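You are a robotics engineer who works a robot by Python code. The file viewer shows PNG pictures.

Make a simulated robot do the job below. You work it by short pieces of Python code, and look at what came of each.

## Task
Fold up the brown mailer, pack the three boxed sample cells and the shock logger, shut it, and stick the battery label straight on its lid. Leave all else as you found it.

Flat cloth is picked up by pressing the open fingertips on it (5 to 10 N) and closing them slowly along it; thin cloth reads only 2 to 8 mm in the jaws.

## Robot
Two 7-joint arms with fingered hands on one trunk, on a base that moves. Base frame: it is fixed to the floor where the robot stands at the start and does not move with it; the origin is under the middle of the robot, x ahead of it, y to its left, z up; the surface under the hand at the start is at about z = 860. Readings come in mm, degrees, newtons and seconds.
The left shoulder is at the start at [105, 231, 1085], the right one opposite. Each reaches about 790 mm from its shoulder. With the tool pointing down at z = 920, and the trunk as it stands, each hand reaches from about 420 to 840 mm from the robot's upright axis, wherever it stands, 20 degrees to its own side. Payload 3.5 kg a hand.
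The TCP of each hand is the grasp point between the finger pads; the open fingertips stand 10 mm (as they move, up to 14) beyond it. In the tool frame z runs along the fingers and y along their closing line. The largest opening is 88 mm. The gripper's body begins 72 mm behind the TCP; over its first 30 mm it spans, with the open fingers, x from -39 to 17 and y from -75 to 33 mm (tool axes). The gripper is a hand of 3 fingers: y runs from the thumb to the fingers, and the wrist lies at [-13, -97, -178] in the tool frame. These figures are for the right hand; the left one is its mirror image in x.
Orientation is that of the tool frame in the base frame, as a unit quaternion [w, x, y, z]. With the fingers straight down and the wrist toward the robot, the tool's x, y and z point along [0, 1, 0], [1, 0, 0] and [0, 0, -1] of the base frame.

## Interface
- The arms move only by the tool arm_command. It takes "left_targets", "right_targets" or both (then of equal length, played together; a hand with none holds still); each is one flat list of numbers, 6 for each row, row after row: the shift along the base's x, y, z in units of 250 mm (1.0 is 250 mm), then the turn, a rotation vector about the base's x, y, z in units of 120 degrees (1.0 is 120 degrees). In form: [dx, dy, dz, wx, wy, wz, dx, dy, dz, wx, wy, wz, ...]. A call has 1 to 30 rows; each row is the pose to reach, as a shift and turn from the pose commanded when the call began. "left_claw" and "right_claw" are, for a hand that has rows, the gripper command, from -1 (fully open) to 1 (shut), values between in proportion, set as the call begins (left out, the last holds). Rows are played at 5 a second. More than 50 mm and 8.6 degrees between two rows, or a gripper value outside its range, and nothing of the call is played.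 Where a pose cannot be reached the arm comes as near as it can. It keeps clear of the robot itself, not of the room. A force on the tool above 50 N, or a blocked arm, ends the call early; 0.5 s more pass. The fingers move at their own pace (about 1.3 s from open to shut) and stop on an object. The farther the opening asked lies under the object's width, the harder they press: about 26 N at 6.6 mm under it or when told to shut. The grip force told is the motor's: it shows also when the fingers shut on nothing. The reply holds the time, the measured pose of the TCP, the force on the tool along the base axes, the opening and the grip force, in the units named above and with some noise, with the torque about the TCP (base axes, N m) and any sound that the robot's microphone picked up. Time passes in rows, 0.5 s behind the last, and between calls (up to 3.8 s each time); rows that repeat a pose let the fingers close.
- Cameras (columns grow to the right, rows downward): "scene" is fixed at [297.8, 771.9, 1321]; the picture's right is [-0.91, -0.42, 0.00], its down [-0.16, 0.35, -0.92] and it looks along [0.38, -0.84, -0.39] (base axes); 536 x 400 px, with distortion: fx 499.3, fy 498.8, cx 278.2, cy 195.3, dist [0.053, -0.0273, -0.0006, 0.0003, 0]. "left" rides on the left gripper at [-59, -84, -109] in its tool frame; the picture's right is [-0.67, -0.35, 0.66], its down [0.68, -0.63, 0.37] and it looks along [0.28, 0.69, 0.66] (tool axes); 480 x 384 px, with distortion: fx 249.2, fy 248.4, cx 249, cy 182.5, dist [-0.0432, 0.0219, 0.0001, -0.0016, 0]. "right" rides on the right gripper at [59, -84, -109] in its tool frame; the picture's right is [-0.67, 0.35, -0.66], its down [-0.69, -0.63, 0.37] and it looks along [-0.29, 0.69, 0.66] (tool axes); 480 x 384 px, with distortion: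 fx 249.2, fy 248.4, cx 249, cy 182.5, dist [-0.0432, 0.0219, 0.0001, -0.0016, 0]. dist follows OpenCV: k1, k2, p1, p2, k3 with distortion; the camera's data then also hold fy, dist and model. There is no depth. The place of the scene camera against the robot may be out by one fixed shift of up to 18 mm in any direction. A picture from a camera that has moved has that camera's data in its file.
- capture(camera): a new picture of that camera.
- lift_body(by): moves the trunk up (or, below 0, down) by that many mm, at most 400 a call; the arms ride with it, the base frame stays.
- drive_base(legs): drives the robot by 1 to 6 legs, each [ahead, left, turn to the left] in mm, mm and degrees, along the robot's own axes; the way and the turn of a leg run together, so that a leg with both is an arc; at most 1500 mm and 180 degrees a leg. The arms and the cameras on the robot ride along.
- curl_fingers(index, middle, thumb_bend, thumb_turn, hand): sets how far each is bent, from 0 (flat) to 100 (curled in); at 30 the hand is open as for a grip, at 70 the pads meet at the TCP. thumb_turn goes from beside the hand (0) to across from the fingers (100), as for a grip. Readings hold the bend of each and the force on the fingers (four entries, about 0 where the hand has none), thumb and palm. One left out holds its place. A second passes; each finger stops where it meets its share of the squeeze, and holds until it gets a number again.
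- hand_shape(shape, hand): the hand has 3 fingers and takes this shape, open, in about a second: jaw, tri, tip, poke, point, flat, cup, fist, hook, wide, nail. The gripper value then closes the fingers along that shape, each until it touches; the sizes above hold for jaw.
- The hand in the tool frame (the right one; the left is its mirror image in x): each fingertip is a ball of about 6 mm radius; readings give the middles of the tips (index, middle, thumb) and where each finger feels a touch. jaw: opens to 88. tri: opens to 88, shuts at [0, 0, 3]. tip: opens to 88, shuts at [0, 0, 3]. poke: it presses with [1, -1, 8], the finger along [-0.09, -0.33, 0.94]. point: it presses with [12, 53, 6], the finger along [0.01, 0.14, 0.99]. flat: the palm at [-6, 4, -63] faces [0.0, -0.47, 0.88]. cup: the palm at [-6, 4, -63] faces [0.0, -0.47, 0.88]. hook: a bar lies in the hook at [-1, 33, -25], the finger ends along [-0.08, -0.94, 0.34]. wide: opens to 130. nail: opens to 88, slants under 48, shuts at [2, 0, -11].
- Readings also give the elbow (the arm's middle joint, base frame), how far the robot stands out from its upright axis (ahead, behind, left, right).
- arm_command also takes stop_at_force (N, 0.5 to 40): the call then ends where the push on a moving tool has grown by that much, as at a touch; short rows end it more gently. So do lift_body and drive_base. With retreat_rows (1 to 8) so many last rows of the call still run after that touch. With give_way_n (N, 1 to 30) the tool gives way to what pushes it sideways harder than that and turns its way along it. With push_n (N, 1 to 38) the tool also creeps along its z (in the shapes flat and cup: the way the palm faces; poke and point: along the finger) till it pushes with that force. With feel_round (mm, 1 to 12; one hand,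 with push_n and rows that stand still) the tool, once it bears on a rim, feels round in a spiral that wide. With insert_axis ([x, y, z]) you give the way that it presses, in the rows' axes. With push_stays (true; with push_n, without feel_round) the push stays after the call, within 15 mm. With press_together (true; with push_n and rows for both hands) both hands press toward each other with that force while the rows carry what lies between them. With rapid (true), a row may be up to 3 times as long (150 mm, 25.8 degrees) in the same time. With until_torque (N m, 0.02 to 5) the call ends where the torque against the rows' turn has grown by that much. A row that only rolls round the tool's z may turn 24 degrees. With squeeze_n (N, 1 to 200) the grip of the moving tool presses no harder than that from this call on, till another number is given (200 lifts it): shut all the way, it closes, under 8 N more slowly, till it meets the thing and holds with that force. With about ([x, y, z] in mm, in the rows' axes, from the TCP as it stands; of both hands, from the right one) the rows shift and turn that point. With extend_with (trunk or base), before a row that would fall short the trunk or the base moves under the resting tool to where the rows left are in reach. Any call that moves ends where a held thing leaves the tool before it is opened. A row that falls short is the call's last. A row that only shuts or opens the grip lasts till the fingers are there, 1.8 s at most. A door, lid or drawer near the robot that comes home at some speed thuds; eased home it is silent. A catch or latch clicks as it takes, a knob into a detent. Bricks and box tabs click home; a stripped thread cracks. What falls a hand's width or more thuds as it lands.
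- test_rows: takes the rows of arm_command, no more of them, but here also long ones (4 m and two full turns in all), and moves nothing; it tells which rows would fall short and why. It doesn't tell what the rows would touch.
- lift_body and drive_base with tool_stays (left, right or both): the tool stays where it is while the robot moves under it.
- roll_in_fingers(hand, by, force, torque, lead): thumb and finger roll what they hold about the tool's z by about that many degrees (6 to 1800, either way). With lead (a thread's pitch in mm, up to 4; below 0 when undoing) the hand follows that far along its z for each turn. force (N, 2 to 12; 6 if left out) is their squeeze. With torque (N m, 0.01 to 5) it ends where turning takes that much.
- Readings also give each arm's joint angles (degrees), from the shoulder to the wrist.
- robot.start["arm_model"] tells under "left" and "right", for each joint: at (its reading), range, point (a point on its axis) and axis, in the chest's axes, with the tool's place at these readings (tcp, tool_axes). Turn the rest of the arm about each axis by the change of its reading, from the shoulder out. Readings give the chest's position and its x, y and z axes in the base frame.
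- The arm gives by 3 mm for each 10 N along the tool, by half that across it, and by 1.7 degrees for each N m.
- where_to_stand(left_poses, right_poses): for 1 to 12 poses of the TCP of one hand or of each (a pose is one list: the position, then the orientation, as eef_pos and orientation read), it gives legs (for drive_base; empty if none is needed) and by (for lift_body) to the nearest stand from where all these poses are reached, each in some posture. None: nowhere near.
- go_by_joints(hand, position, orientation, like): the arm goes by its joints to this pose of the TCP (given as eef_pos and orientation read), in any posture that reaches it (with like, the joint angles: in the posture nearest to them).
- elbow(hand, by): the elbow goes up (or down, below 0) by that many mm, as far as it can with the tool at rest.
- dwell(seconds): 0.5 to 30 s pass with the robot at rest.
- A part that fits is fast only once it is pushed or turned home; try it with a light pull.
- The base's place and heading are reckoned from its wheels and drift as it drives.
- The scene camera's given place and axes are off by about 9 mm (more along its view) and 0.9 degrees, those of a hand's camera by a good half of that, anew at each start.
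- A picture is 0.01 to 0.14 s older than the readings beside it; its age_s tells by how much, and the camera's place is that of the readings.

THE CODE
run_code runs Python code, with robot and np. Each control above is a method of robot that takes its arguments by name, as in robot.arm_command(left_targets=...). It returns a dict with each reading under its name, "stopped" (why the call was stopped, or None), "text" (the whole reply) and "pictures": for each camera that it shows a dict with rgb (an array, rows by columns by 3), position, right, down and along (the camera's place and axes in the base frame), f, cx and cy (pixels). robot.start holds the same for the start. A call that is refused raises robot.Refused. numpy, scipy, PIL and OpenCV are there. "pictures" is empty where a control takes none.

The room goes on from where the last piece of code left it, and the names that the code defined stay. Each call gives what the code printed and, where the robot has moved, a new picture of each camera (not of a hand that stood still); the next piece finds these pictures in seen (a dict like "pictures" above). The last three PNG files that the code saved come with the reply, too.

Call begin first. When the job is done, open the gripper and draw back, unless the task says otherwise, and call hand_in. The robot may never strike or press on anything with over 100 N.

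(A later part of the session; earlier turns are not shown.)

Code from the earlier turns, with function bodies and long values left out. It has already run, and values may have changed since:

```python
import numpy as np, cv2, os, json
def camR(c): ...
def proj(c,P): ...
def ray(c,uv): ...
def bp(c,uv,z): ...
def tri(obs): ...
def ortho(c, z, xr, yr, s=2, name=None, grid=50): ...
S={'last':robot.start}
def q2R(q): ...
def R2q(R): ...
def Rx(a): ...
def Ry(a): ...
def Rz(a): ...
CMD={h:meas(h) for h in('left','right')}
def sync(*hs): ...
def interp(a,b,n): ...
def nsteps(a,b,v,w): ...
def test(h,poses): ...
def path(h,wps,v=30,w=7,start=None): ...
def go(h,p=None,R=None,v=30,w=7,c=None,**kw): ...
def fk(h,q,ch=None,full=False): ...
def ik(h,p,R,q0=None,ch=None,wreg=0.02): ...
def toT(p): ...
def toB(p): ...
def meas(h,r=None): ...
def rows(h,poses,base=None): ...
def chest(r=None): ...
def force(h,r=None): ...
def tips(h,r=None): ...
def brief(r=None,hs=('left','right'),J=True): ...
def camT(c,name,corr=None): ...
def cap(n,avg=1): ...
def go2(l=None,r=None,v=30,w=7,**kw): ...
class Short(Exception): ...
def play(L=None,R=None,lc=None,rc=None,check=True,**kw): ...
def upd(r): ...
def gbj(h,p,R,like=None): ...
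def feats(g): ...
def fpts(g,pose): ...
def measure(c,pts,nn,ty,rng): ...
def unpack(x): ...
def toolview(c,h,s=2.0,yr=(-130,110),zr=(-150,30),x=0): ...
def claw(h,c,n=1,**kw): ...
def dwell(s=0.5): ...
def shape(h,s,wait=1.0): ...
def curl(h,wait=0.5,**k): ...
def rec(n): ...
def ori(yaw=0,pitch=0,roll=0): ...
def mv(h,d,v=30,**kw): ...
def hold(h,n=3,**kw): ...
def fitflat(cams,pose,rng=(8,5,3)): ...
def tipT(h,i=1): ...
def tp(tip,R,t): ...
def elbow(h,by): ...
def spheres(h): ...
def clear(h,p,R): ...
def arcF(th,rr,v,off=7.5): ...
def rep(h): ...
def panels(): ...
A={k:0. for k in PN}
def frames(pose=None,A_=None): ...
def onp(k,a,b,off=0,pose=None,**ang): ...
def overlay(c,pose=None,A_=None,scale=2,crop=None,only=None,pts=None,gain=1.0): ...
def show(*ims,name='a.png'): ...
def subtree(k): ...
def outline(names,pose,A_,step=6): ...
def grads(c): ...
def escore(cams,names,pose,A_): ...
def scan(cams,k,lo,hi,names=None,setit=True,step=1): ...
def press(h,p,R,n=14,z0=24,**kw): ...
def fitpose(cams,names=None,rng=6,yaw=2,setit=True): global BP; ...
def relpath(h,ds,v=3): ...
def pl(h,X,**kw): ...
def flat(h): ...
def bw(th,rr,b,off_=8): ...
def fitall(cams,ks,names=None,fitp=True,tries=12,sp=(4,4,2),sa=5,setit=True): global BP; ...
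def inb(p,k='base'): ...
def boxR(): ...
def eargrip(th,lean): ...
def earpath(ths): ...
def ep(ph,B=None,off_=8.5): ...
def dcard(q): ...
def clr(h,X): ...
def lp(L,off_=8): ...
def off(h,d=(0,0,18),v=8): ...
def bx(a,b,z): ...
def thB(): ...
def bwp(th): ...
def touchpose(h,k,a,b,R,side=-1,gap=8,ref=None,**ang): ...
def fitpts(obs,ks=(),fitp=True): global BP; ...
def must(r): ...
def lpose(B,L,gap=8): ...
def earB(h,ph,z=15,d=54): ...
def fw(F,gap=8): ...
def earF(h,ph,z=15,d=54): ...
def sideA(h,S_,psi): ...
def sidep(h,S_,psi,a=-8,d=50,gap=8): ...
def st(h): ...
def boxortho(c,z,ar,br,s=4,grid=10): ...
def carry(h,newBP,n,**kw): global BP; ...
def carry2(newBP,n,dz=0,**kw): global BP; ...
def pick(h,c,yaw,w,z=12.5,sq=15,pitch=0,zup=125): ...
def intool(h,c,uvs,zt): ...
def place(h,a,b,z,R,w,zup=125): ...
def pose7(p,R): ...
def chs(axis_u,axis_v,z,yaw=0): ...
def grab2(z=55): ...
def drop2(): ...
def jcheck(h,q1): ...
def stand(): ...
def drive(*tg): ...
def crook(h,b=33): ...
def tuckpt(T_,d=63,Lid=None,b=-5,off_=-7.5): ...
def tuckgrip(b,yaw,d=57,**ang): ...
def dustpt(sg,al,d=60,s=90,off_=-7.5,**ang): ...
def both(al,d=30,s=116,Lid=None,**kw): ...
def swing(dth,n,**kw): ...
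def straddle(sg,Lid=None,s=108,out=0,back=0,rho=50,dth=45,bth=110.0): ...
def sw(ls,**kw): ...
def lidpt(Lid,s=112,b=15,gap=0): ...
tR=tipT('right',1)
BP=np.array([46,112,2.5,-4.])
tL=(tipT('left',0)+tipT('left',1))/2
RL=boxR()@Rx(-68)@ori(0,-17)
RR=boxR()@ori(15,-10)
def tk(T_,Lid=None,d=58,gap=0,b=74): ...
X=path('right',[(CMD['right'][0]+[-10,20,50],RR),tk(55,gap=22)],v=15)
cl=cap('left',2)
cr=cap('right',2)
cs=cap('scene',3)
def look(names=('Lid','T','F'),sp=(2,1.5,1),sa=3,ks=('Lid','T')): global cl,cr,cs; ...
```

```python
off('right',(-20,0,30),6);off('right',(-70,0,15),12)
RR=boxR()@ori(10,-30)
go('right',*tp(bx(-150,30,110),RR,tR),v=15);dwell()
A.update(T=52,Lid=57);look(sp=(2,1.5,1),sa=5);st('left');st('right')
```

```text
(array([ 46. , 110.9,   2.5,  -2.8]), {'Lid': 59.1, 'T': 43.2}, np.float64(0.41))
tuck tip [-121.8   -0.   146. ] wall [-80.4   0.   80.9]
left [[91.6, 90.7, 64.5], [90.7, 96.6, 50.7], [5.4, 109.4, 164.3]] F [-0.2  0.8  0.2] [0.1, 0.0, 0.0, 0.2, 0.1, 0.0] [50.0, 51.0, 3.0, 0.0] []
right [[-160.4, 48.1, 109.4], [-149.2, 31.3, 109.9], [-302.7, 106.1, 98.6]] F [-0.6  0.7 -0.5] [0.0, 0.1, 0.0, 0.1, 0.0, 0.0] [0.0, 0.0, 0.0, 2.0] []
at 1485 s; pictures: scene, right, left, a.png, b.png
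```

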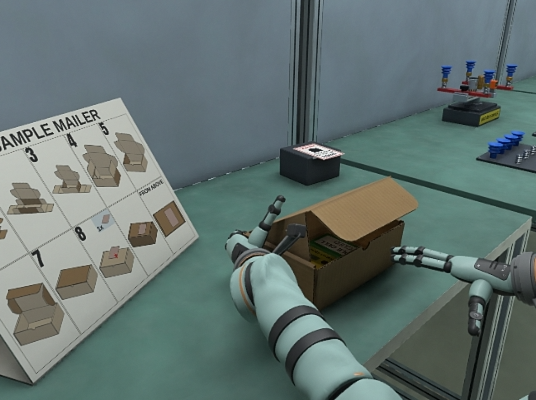

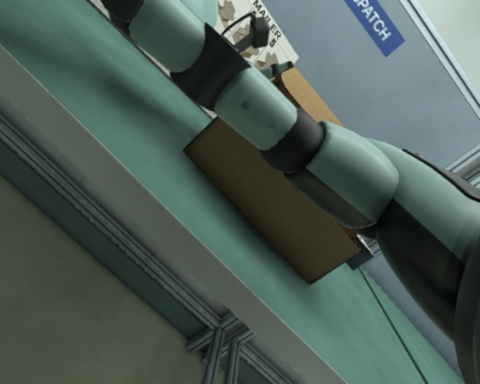

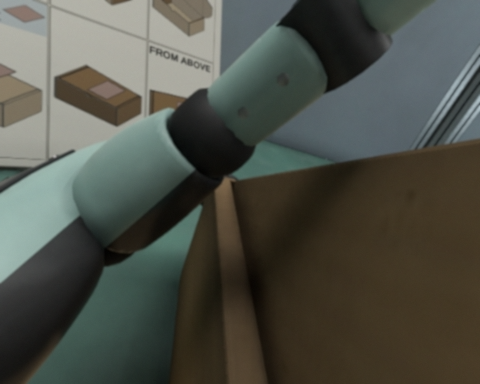

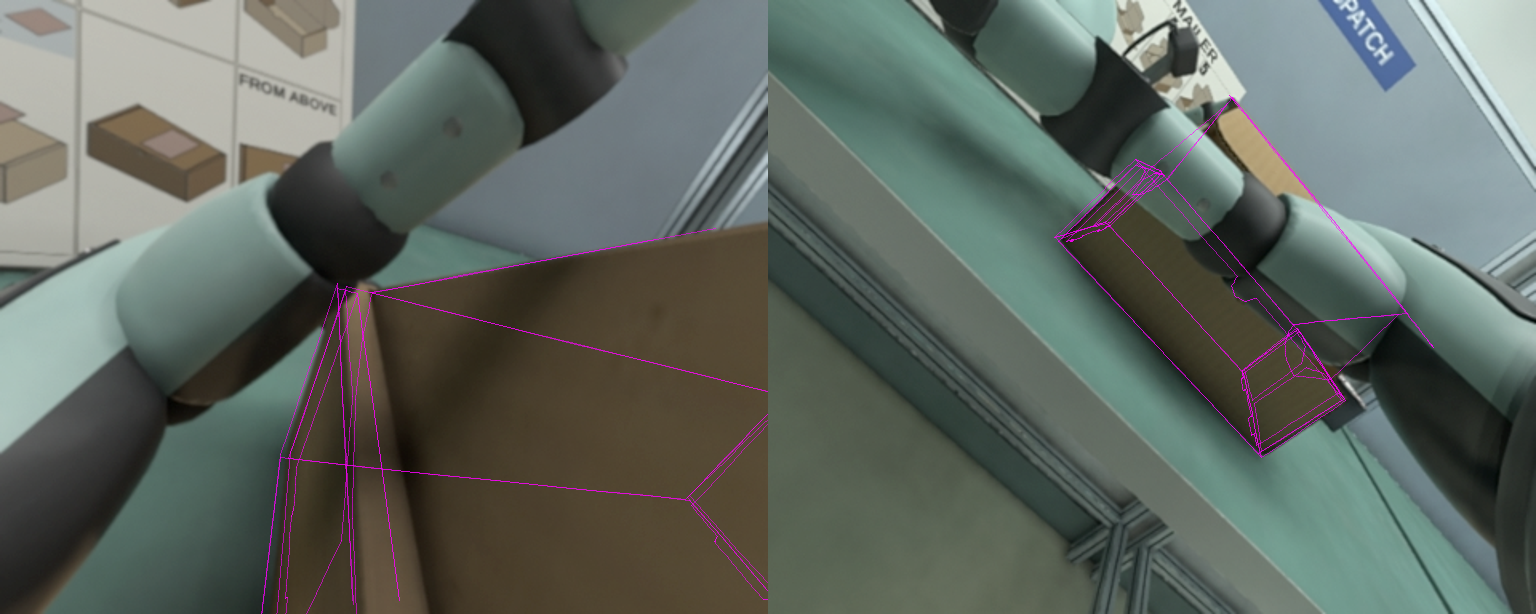

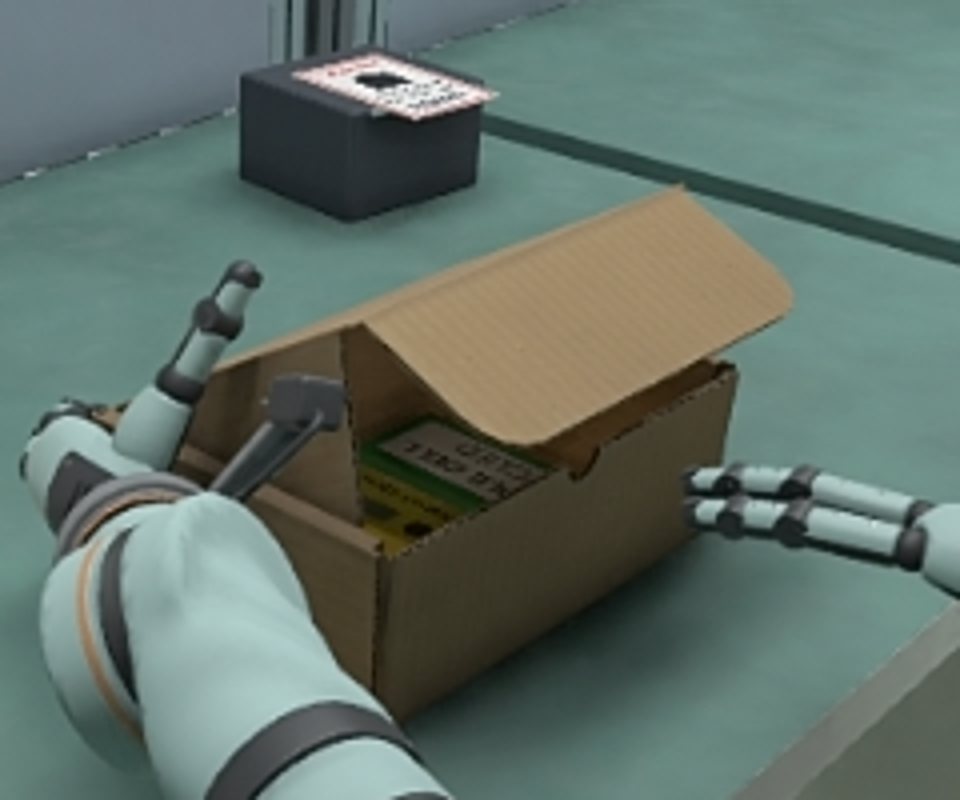

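```python
A['T']=53
RL=boxR()@Rx(-73)@ori(0,-17)
p=tp(bx(91,96,64),RL,tL);print(clr('left',[p]));go('left',*p,v=5);dwell();st('left')
RR=boxR()@ori(8,-45)
X=path('right',[tp(bx(-140,10,108),RR,tR),tp(bx(-95,10,112),RR,tR)],v=12);print(clr('right',X))
must(pl('right',X,stop_at_force=3))
X=path('right',[tp(onp('T',305.8+40,10,7.5,Lid=l),RR,tR) for l in (52,46,40,34)],v=6)
r=pl('right',X,stop_at_force=3);dwell();st('right');st('left')
go('right',CMD['right'][0]+[-15,0,-45],v=6);go('right',CMD['right'][0]+[-70,-20,0],v=15);dwell()
A.update(T=50,Lid=42);look(sp=(2,1.5,1),sa=4,names=('Lid','T','F','Dr'))
```

```text
('table', [124, 109, 40, 42, 39, 63, 66, 84, 67], 'card', 136)
left [[91.1, 93.9, 69.9], [90.2, 98.6, 55.6], [4.9, 120.8, 167.8]] F [-0.3 -0.1 -0.8] [0.0, 0.1, 0.1, 0.1, 0.1, 0.1] [50.0, 51.0, 2.0, 0.0] []
('table', [99, 110, 75, 104, 128, 72, 79, 94, 95], 'card', 414)
right [[-55.8, 27.2, 200.9], [-44.9, 9.5, 211.2], [-189.4, 89.4, 155.9]] F [ 0.7  0.1 -1.1] [0.0, 0.0, 0.0, 0.0, 0.1, 0.1] [0.0, 0.0, 0.0, 2.0] []
left [[91.2, 93.8, 70.0], [90.2, 98.5, 55.7], [4.9, 120.7, 167.9]] F [ 0.2 -0.2  0.2] [0.1, 0.0, 0.0, 0.0, 0.0, 0.1] [50.0, 51.0, 1.0, 0.0] []
(array([ 44.8, 109. ,   2.5,  -3.8]), {'Lid': 34.8, 'T': 52.7}, np.float64(0.44))
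tuck tip [-79.1  -0.  210.1] wall [-80.4  -0.   80.9]
at 1500 s; pictures: scene, right, left, a.png, b.png
```

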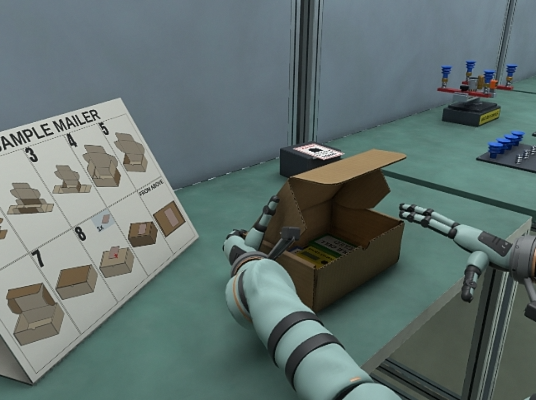

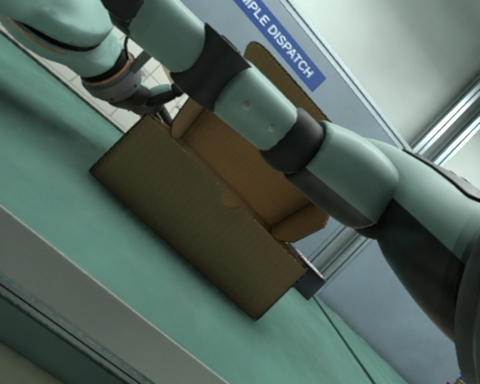

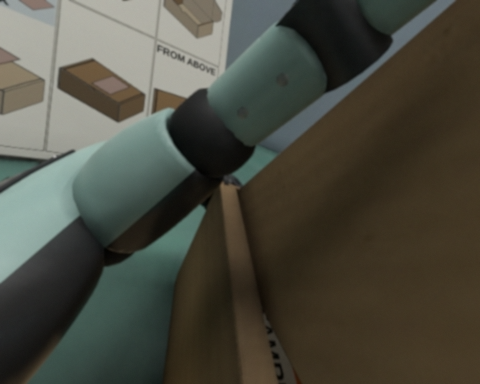

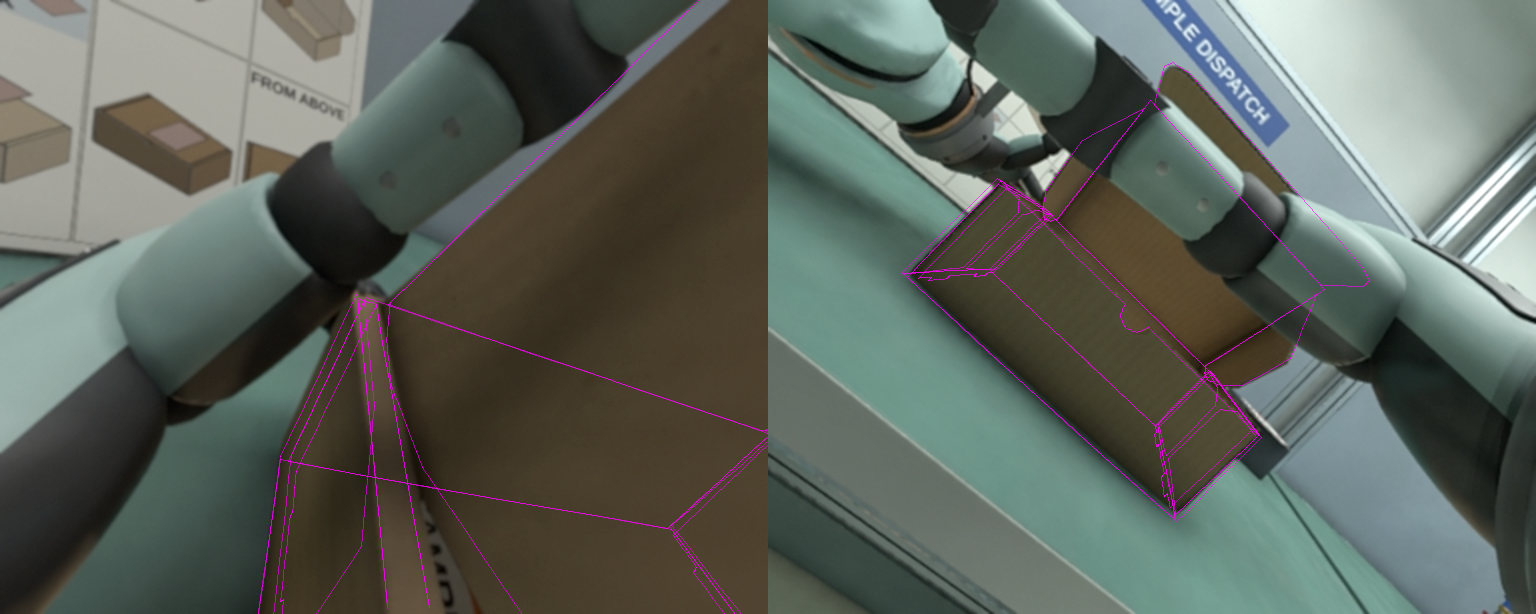

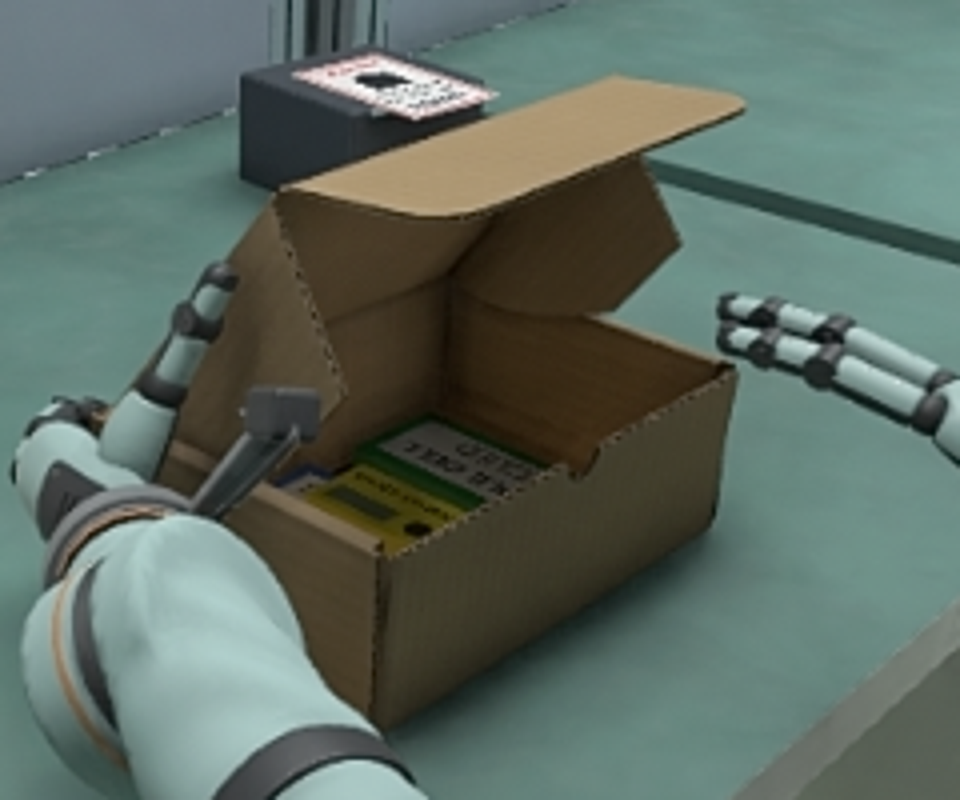

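```python
go('left',*tp(bx(87,96,64),RL,tL),v=3,stop_at_force=3);st('left')
go('right',*tp(bx(-160,40,250),boxR()@ori(6,-35),tR),v=18)
for i in range(3):curl('right',index=46,middle=48,wait=0.5)
sync('right');tR=(tipT('right',0)+tipT('right',1))/2;print(S['last']['right_fingertips'])
def tk(T_,th,d,gap=0,b=72):
    pit=np.interp(T_-th,[0,65],[-30,-60]);R=boxR()@ori(5,pit)
    return tp(onp('T',305.8+d,b,-7.5-gap,Lid=180-th-A['B'],T=T_),R,tR)
PATH=[(53,56.6,66),(60,53,66),(68,50,66),(76,47,65),(84,45,64),(92,44,62),(100,43,60),(106,42,59)]
X=path('right',[tk(53,56.6,66,gap=15)],v=15);print(clr('right',X+[tk(106,25,58)]))
print(robot.test_rows(right_targets=rows('right',X+[tk(*x) for x in PATH]+[tk(106,25,58)]))['text'])
pl('right',X);dwell();st('right')
r=pl('right',path('right',[tk(*x) for x in PATH[:5]],v=6),stop_at_force=8);st('left');st('right')
A.update(T=80,Lid=48);look(sp=(2,1.5,1),sa=4,names=('Lid','T','F','Dr'))
```

```text
left [[88.7, 94.3, 70.5], [87.7, 96.6, 56.4], [2.0, 119.7, 168.4]] F [1.3 1.7 0.2] [1.0, 0.5, 0.1, 0.0, 0.1, 0.0] [50.0, 50.0, 1.0, 0.0] []
[[4.6, 32.9, 3.1], [-10.6, 30.8, 4.0], [89.9, -38.3, -76.0]]
('table', [42, 58, 42, 56, 72, 67, 90, 113, 114], 'card', 360)
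every row is in reach
right fingertips at the last pose, as now bent (base frame): [[485.0, 146.0, 949.0], [480.0, 131.0, 947.0], [411.0, 258.0, 926.0]]
right [[-68.2, 80.5, 233.1], [-67.8, 63.9, 231.3], [-176.5, 154.8, 266.0]] F [-0.9  0.1  0.4] [0.0, 0.1, 0.1, 0.0, 0.0, 0.0] [46.0, 47.0, 0.0, 2.0] []
left [[88.6, 93.5, 69.6], [89.0, 97.4, 54.9], [1.3, 118.9, 167.5]] F [-0.8  0.4  0. ] [0.0, 0.1, 0.1, 0.0, 0.0, 0.0] [50.0, 50.0, 0.0, 0.0] []
right [[-83.3, 79.2, 152.0], [-83.6, 62.1, 147.5], [-196.3, 153.7, 152.0]] F [-1.  -0.2  1.1] [0.1, 1.0, 0.0, 0.0, 0.0, 0.0] [46.0, 49.0, 0.0, 2.0] []
(array([ 47.8, 105.8,   2.5,  -2.7]), {'Lid': 59.1, 'T': 63.1}, np.float64(0.49))
tuck tip [-112.5   -0.   121.5] wall [-80.4   0.   80.9]
at 1515 s; pictures: scene, right, left, a.png, b.png
```

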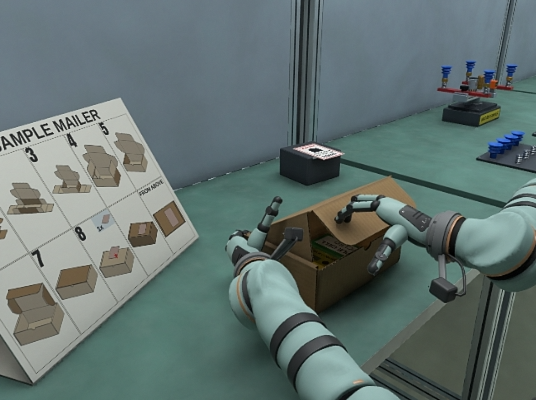

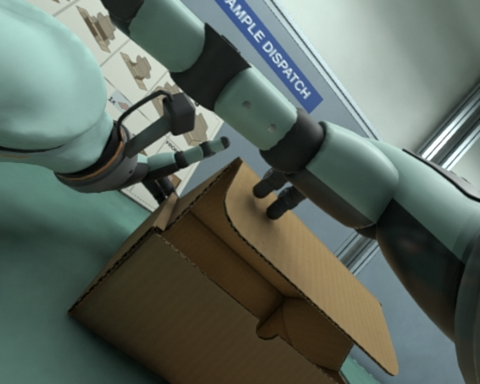

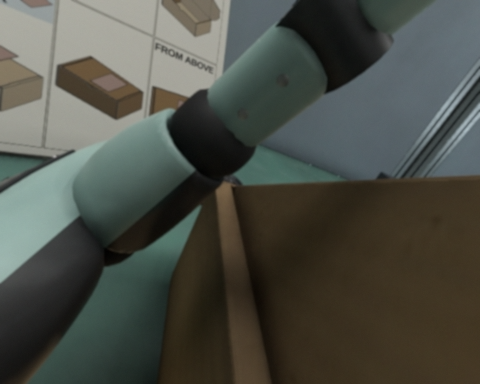

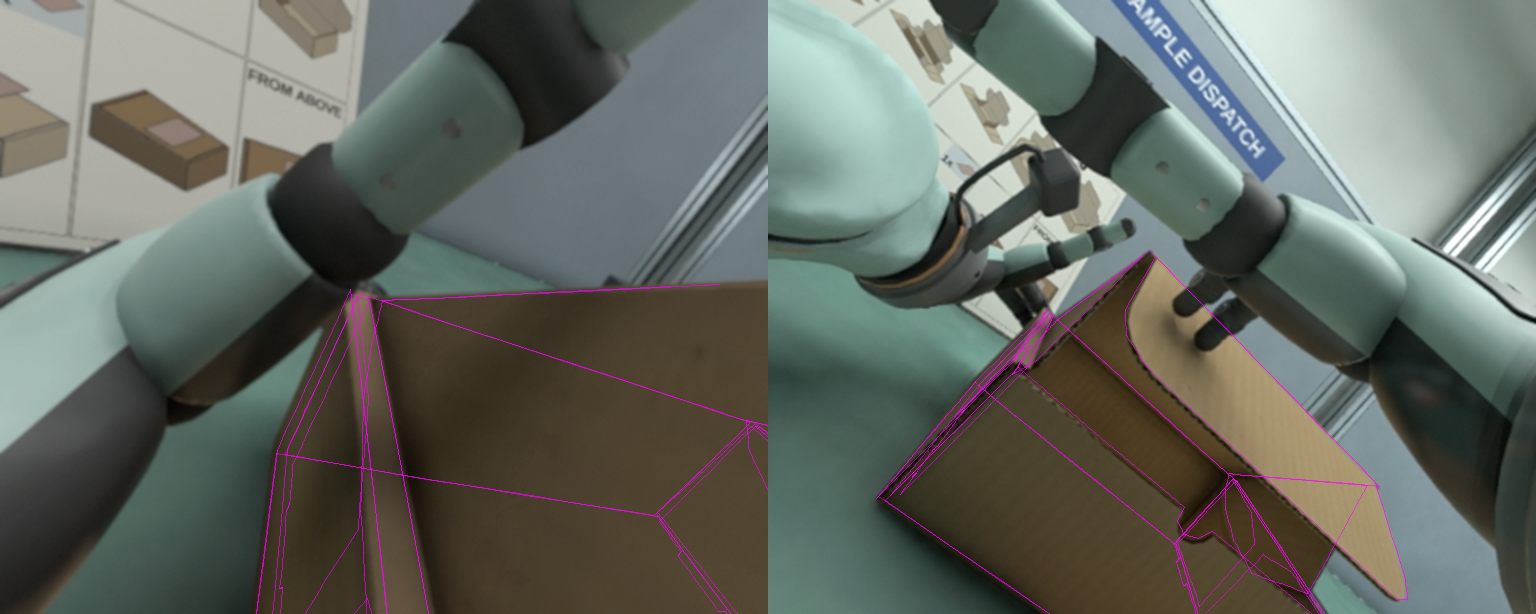

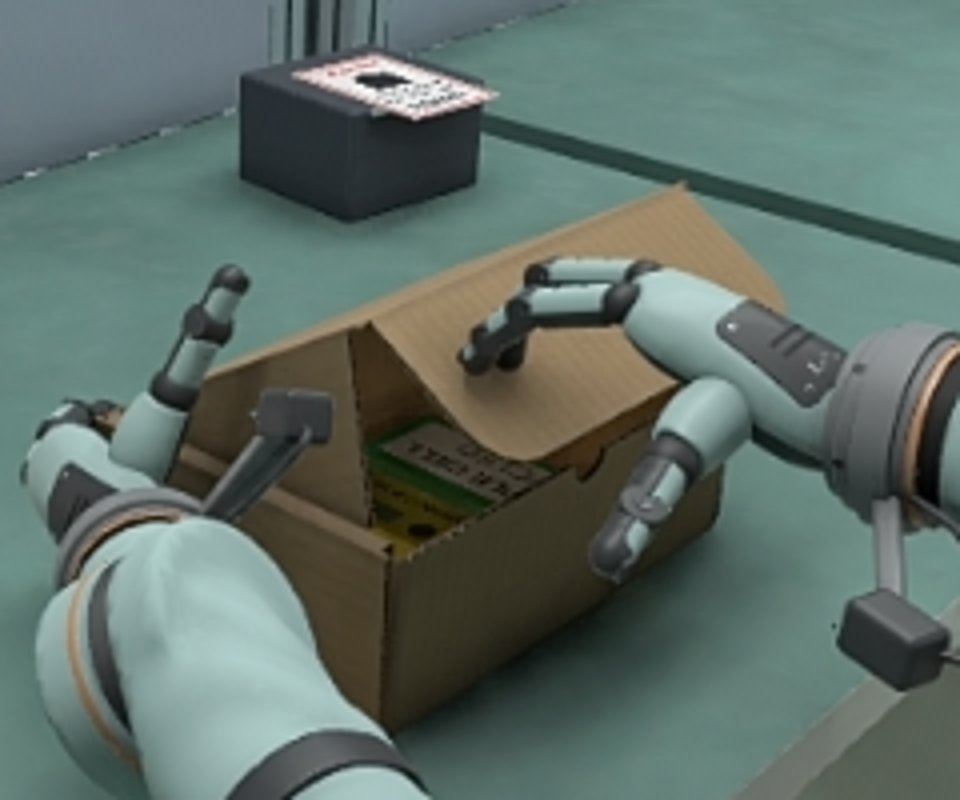

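```python
off('right',(-14,0,18),6);dwell()
A.update(T=53,Lid=58);look(sp=(1,1,0.5),sa=2,names=('Lid','T','F','Dr'))
th0=180-A['B']-A['Lid'];T0=A['T'];print(th0,T0)
def tk(T_,th,d,gap=0,b=70):
    pit=np.interp(T_-th,[20,72],[-45,-62]);R=boxR()@ori(5,pit)
    return tp(onp('T',305.8+d,b,-7.5-gap,Lid=180-th-A['B'],T=T_),R,tR)
tR=(tipT('right',0)+tipT('right',1))/2
go('right',*tk(T0,th0,70,gap=8),v=6);dwell();st('right')
PATH=[(T0,th0,70),(60,32,70),(68,32,69),(76,32,68),(84,32,66)]
r=pl('right',path('right',[tk(*x) for x in PATH],v=5),stop_at_force=8);st('left');st('right')
A.update(T=80,Lid=60);look(sp=(2,1.5,1),sa=3,names=('Lid','T','F','Dr'))
```

```text
(array([ 47.2, 107. ,   2.5,  -2. ]), {'Lid': 58.6, 'T': 55.8}, np.float64(0.57))
tuck tip [-116.5   -0.   131.6] wall [-80.4   0.   80.9]
32.81906533648426 55.82528985948011
right [[-116.1, 75.7, 149.9], [-116.8, 61.0, 148.4], [-229.3, 149.8, 153.9]] F [-0.  -0.2 -0.6] [0.0, 0.0, 0.0, 0.0, 0.0, 0.1] [46.0, 48.0, 0.0, 2.0] []
left [[88.6, 92.6, 69.7], [89.1, 96.6, 55.0], [2.1, 120.8, 167.6]] F [0.5 0.5 0.7] [0.2, 0.0, 0.1, 0.0, 0.0, 0.1] [50.0, 50.0, 0.0, 0.0] []
right [[-95.5, 75.2, 112.9], [-93.4, 64.4, 117.5], [-207.6, 149.9, 99.1]] F [-2.6  0.2  0.8] [0.0, 3.1, 0.0, 0.1, 0.0, 0.0] [46.0, 42.0, 0.0, 2.0] []
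(array([ 49. , 106. ,   2.5,  -2.5]), {'Lid': 65.2, 'T': 73.6}, np.float64(0.55))
tuck tip [-106.5    0.    90.6] wall [-80.4   0.   80.9]
at 1522 s; pictures: scene, right, a.png, b.png
```

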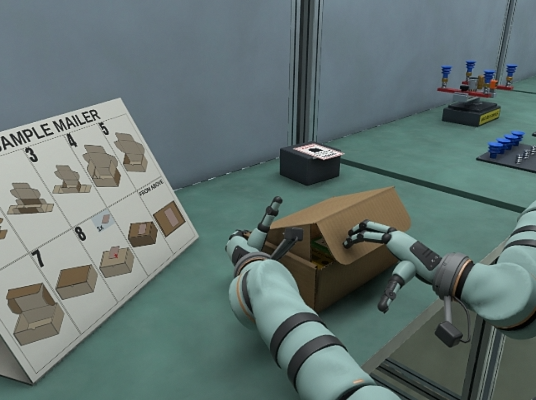

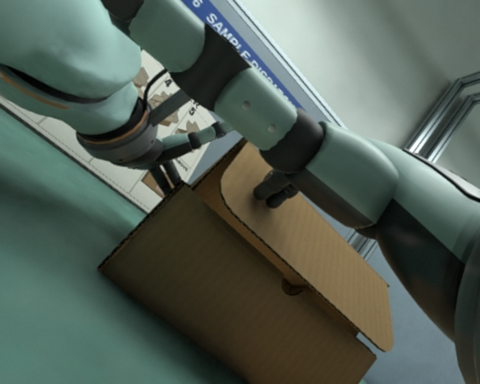

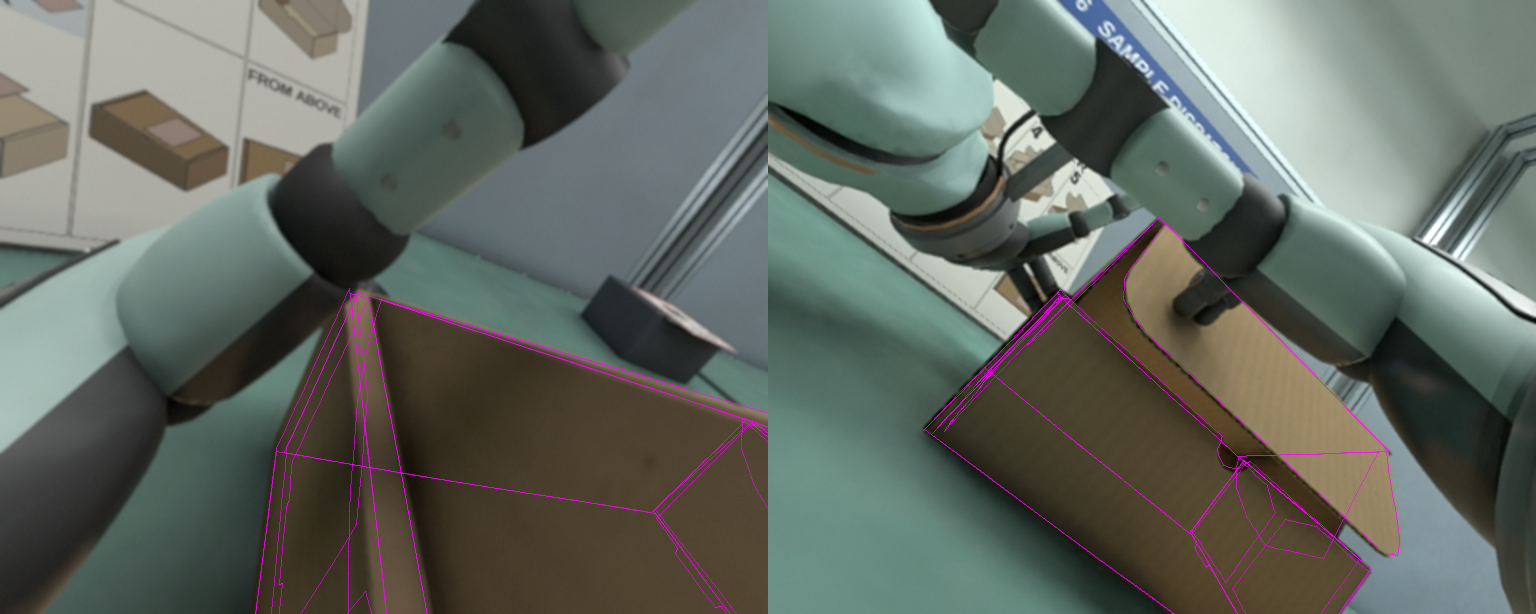

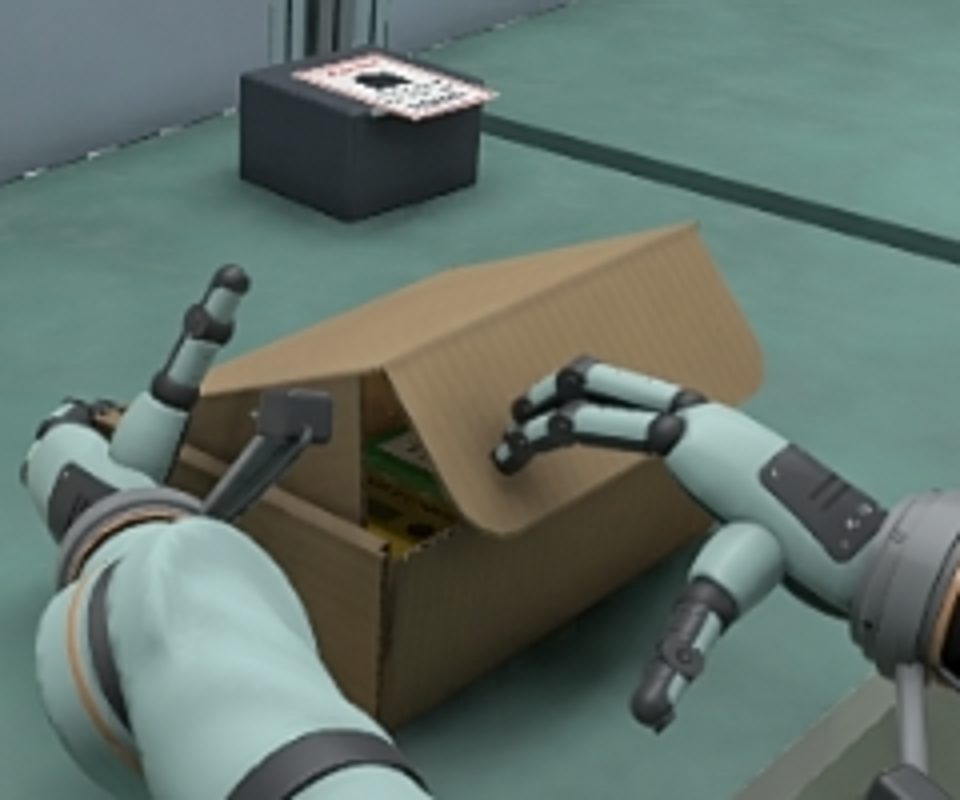

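```python
def cpt(T_,th,d): return onp('T',305.8+d,65,-7.5,Lid=180-th-A['B'],T=T_)
c0=cpt(73.6,26.2,49);p0,R0=CMD['right'];print(inb(c0))
X=path('right',[(p0+cpt(*x)-c0,R0) for x in[(80,28,48),(86,31,47),(91,33,46)]],v=3)
print([inb(cpt(*x)).round(1) for x in[(80,28,48),(86,31,47),(91,33,46),(104,33,45)]])
r=pl('right',X,stop_at_force=8);st('left');st('right')
A.update(T=87,Lid=61);look(sp=(2,1.5,1),sa=3,names=('Lid','T','F','Dr'))
```

```text
[-93.76573089  65.         115.27821545]
[array([-88.4,  65. , 117.2]), array([-82.2,  65. , 123. ]), array([-77.1,  65. , 126.6]), array([-68.1,  65. , 121.5])]
left [[86.2, 94.0, 69.7], [85.8, 97.4, 56.0], [-0.4, 121.5, 167.8]] F [ 2.1  0.3 -0.6] [1.0, 0.4, 0.0, 0.0, 0.0, 0.1] [50.0, 50.0, 0.0, 0.0] []
right [[-79.1, 73.1, 127.1], [-74.4, 58.1, 128.8], [-191.8, 148.9, 111.8]] F [-4.   0.7  1.6] [0.0, 3.6, 0.0, 0.0, 0.1, 0.0] [45.0, 41.0, 0.0, 2.0] []
(array([ 55.1, 107. ,   2.5,  -1.7]), {'Lid': 66.6, 'T': 81.5}, np.float64(0.33))
tuck tip [-98.3   0.   79.8] wall [-80.4  -0.   80.9]
at 1525 s; pictures: scene, right, a.png, b.png
```

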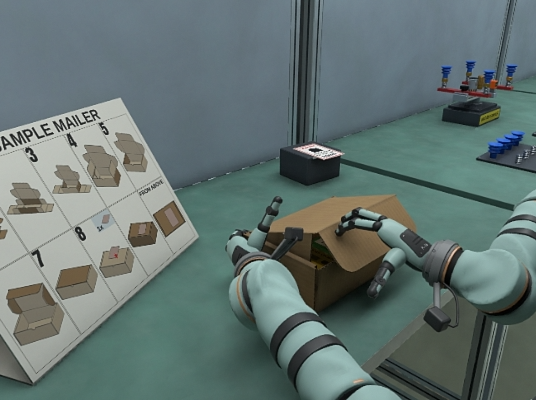

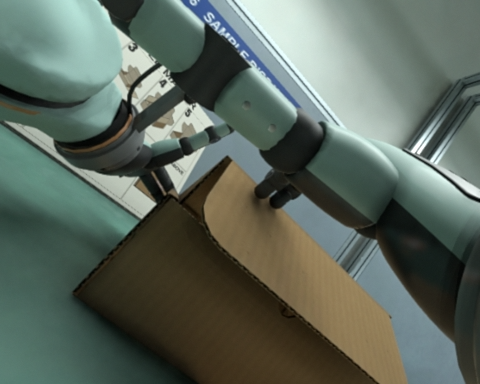

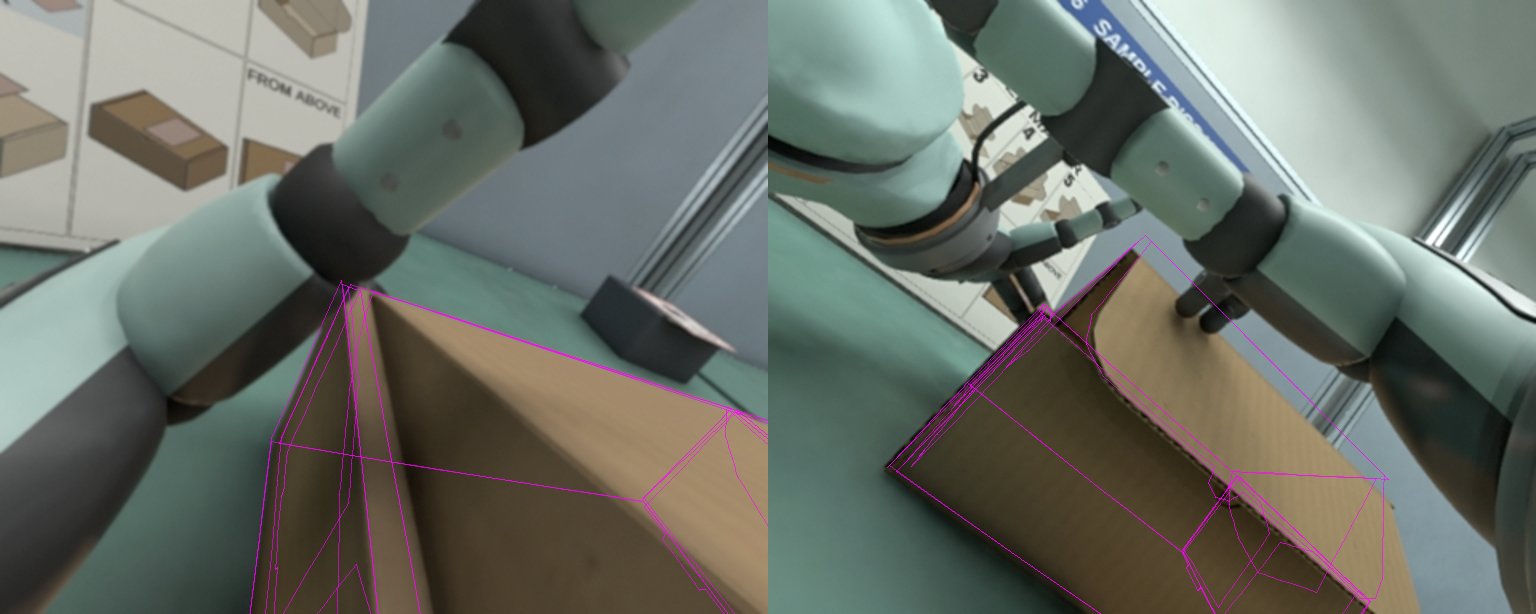

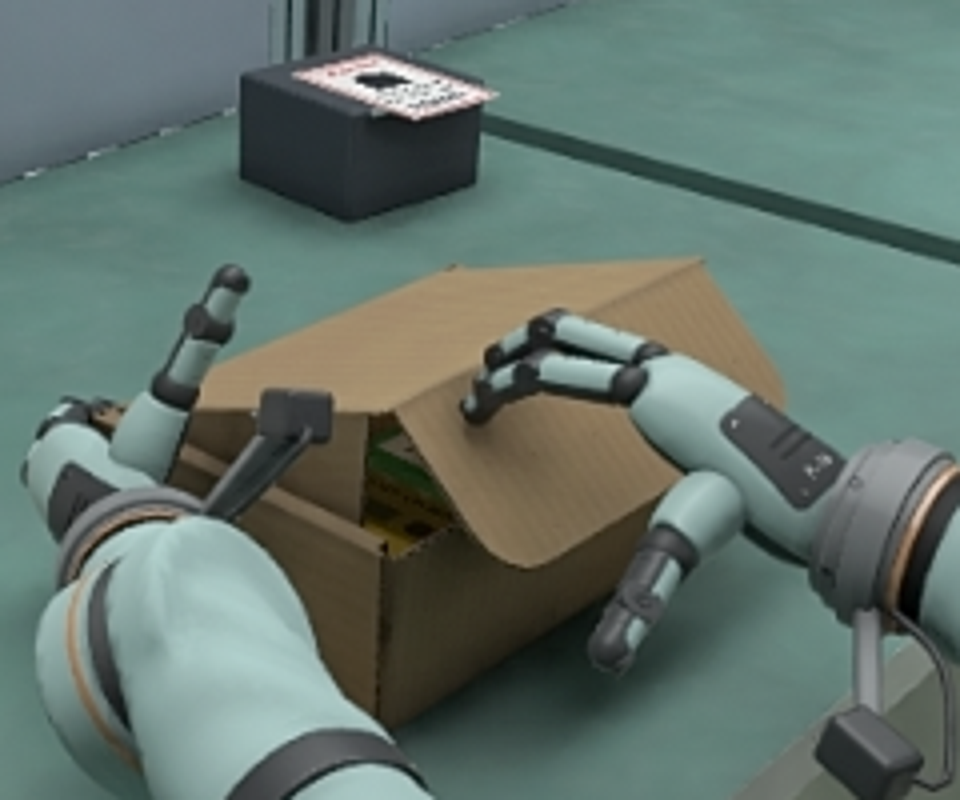

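```python
off('right',(-25,0,32),6);off('right',(-90,-10,10),12)
go('right',bx(-190,55,150),boxR()@ori(5,-70),v=15)
shape('right','jaw');sync('right');claw('right',0.3,6,squeeze_n=8);print(S['last']['right_fingertips'])
BP[[0,1,3]]=[50,106,-2.];A.update(T=56,Lid=59);look(sp=(2,1.5,1),sa=3,names=('Lid','T','F','Dr'));st('left');brief()
```

```text
[[4.9, 21.3, 2.9], [-8.8, 20.8, 3.1], [-1.2, -21.6, 2.1]]
(array([ 49. , 108.3,   2.5,  -2. ]), {'Lid': 61.6, 'T': 56.2}, np.float64(0.55))
tuck tip [-118.7    0.   120.9] wall [-80.4   0.   80.9]
left [[87.1, 91.1, 69.4], [86.6, 95.1, 56.0], [0.5, 119.8, 167.6]] F [-0.3 -0.6  0.6] [0.0, 0.1, 0.0, 0.1, 0.0, 0.0] [50.0, 51.0, 0.0, 0.0] []
t 1534.2 stopped: None
  left [111.8 194.2  63.9] F [-0.3 -0.5  0.6] open 118.7 ff [0.0, 0.1, 0.0, 0.1, 0.0, 0.0] J [52, 23, -19, 61, 89, -28, 35]
  right [-134.9  168.1  149.7] F [0.2 0.2 0.2] open 30.8 ff [0.0, 0.0, 0.0, 0.0, 0.0, 0.0] J [71, 20, -84, 115, 2, -134, 136]
  >> taken
at 1534 s; pictures: scene, right, a.png, b.png
```

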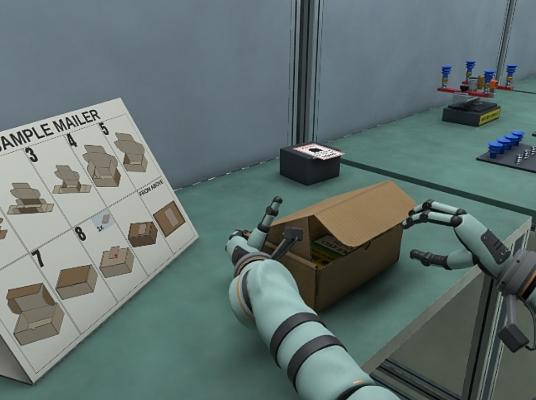

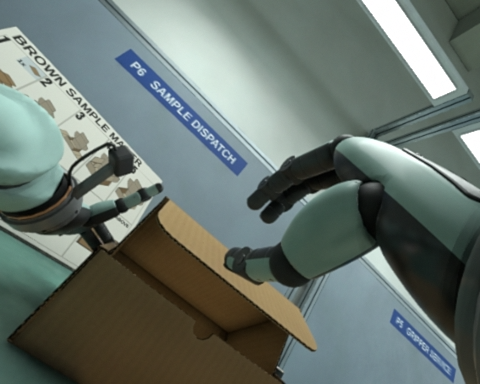

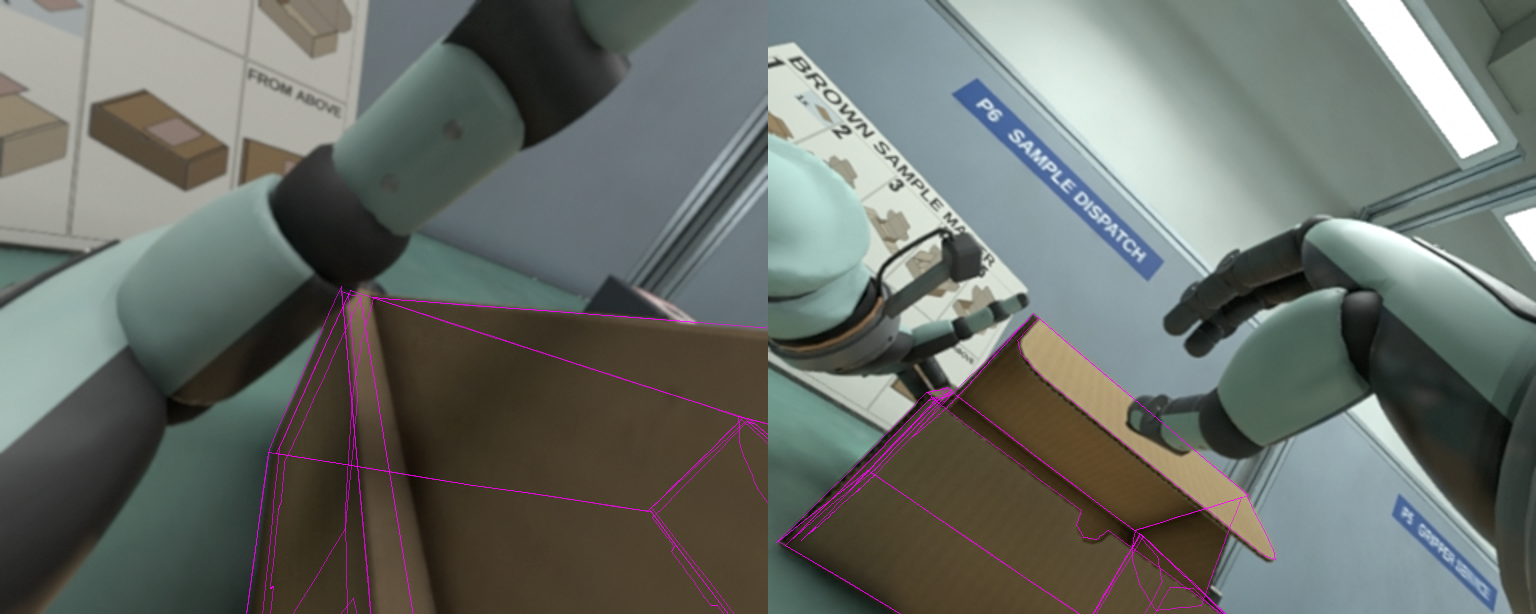

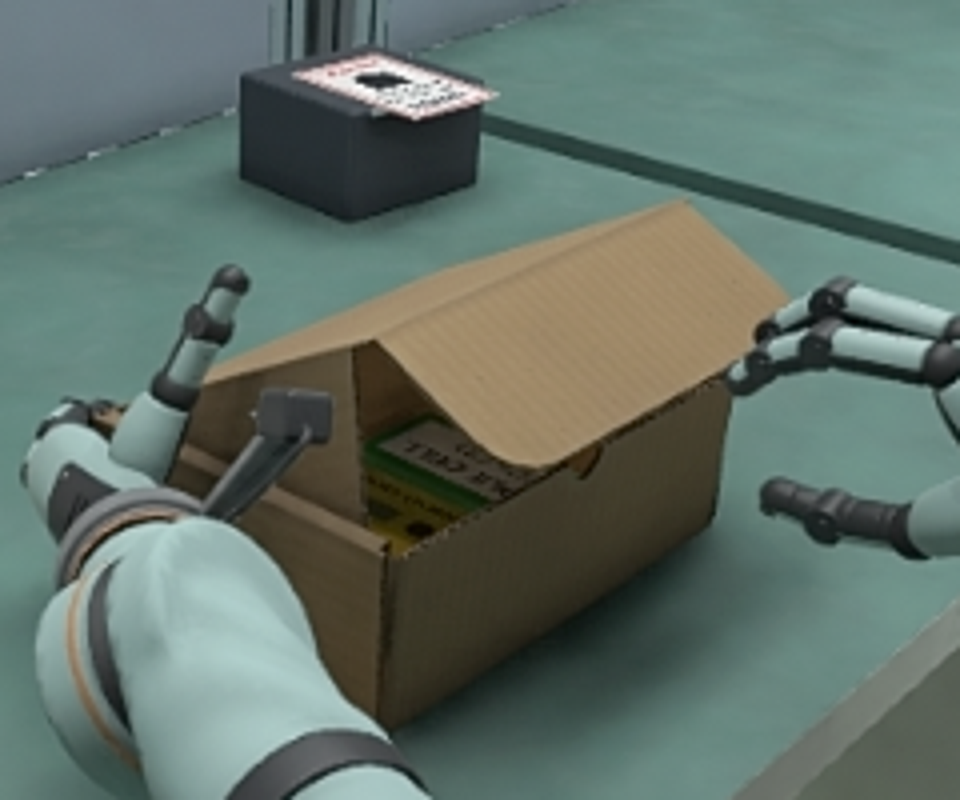

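```python
RR=boxR()@ori(6,-75);tT=tipT('right',2);LidOf=lambda th:180-th-A['B']
def thumbat(th,gap=0,d=68): return tp(onp('T',305.8+d,66,7.5+gap,Lid=LidOf(th)),RR,tT)
def edgeat(T_,th,z=0.,R=None):
    R=RR if R is None else R
    return tp(onp('T',381.7,66,0,Lid=LidOf(th),T=T_),R,np.array([-1,0,z]))
p=thumbat(29.8,8)
X=path('right',[(p[0]+[-40,0,0],RR),p],v=10);X2=path('right',[thumbat(t) for t in(30,36,42,48,54)],v=7,start=p)
X3=[edgeat(t,th,5) for t,th in((56,54),(80,54),(100,53),(110,52),(110,45),(110,38))]
print(clr('right',X+X2),clr('right',X3));print(robot.test_rows(right_targets=rows('right',X[::2]+X2[::3]+X3))['text'])
must(pl('right',X,stop_at_force=3));r=pl('right',X2,stop_at_force=4);dwell();st('right')
A.update(Lid=LidOf(54));look(sp=(2,1.5,1),sa=3,names=('Lid','T','F','Dr'));brief()
```

```text
('table', [71, 86, 80, 78, 83, 114, 144, 171, 173], 'card', 405) ('table', [30, 44, 44, 34, 37, 84, 113, 141, 142], 'card', 364)
every row is in reach
right fingertips at the last pose, as now bent (base frame): [[498.0, 130.0, 982.0], [495.0, 116.0, 982.0], [485.0, 128.0, 940.0]]
right [[-64.5, 74.6, 231.6], [-63.0, 61.0, 231.1], [-75.2, 68.7, 189.4]] F [ 0.6 -0.1 -0.8] [0.0, 0.0, 0.0, 0.0, 0.7, 0.0] [56.0, 56.0, 56.0, 100.0] []
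(array([ 49.4, 108.2,   2.5,  -1.7]), {'Lid': 42.3, 'T': 60.9}, np.float64(0.3))
tuck tip [-93.2  -0.  177.7] wall [-80.4  -0.   80.9]
t 1542.9 stopped: None
  left [112.  194.3  63.9] F [-0.2  0.5  0.5] open 118.7 ff [0.1, 0.1, 0.0, 0.0, 0.0, 0.0] J [52, 23, -19, 61, 89, -28, 34]
  right [-20.7 179.7 212.8] F [ 0.6 -0.1 -0.8] open 29.9 ff [0.0, 0.0, 0.0, 0.0, 0.7, 0.0] J [87, 23, -84, 98, 4, -115, 138]
  >> taken
at 1543 s; pictures: scene, right, a.png, b.png
```

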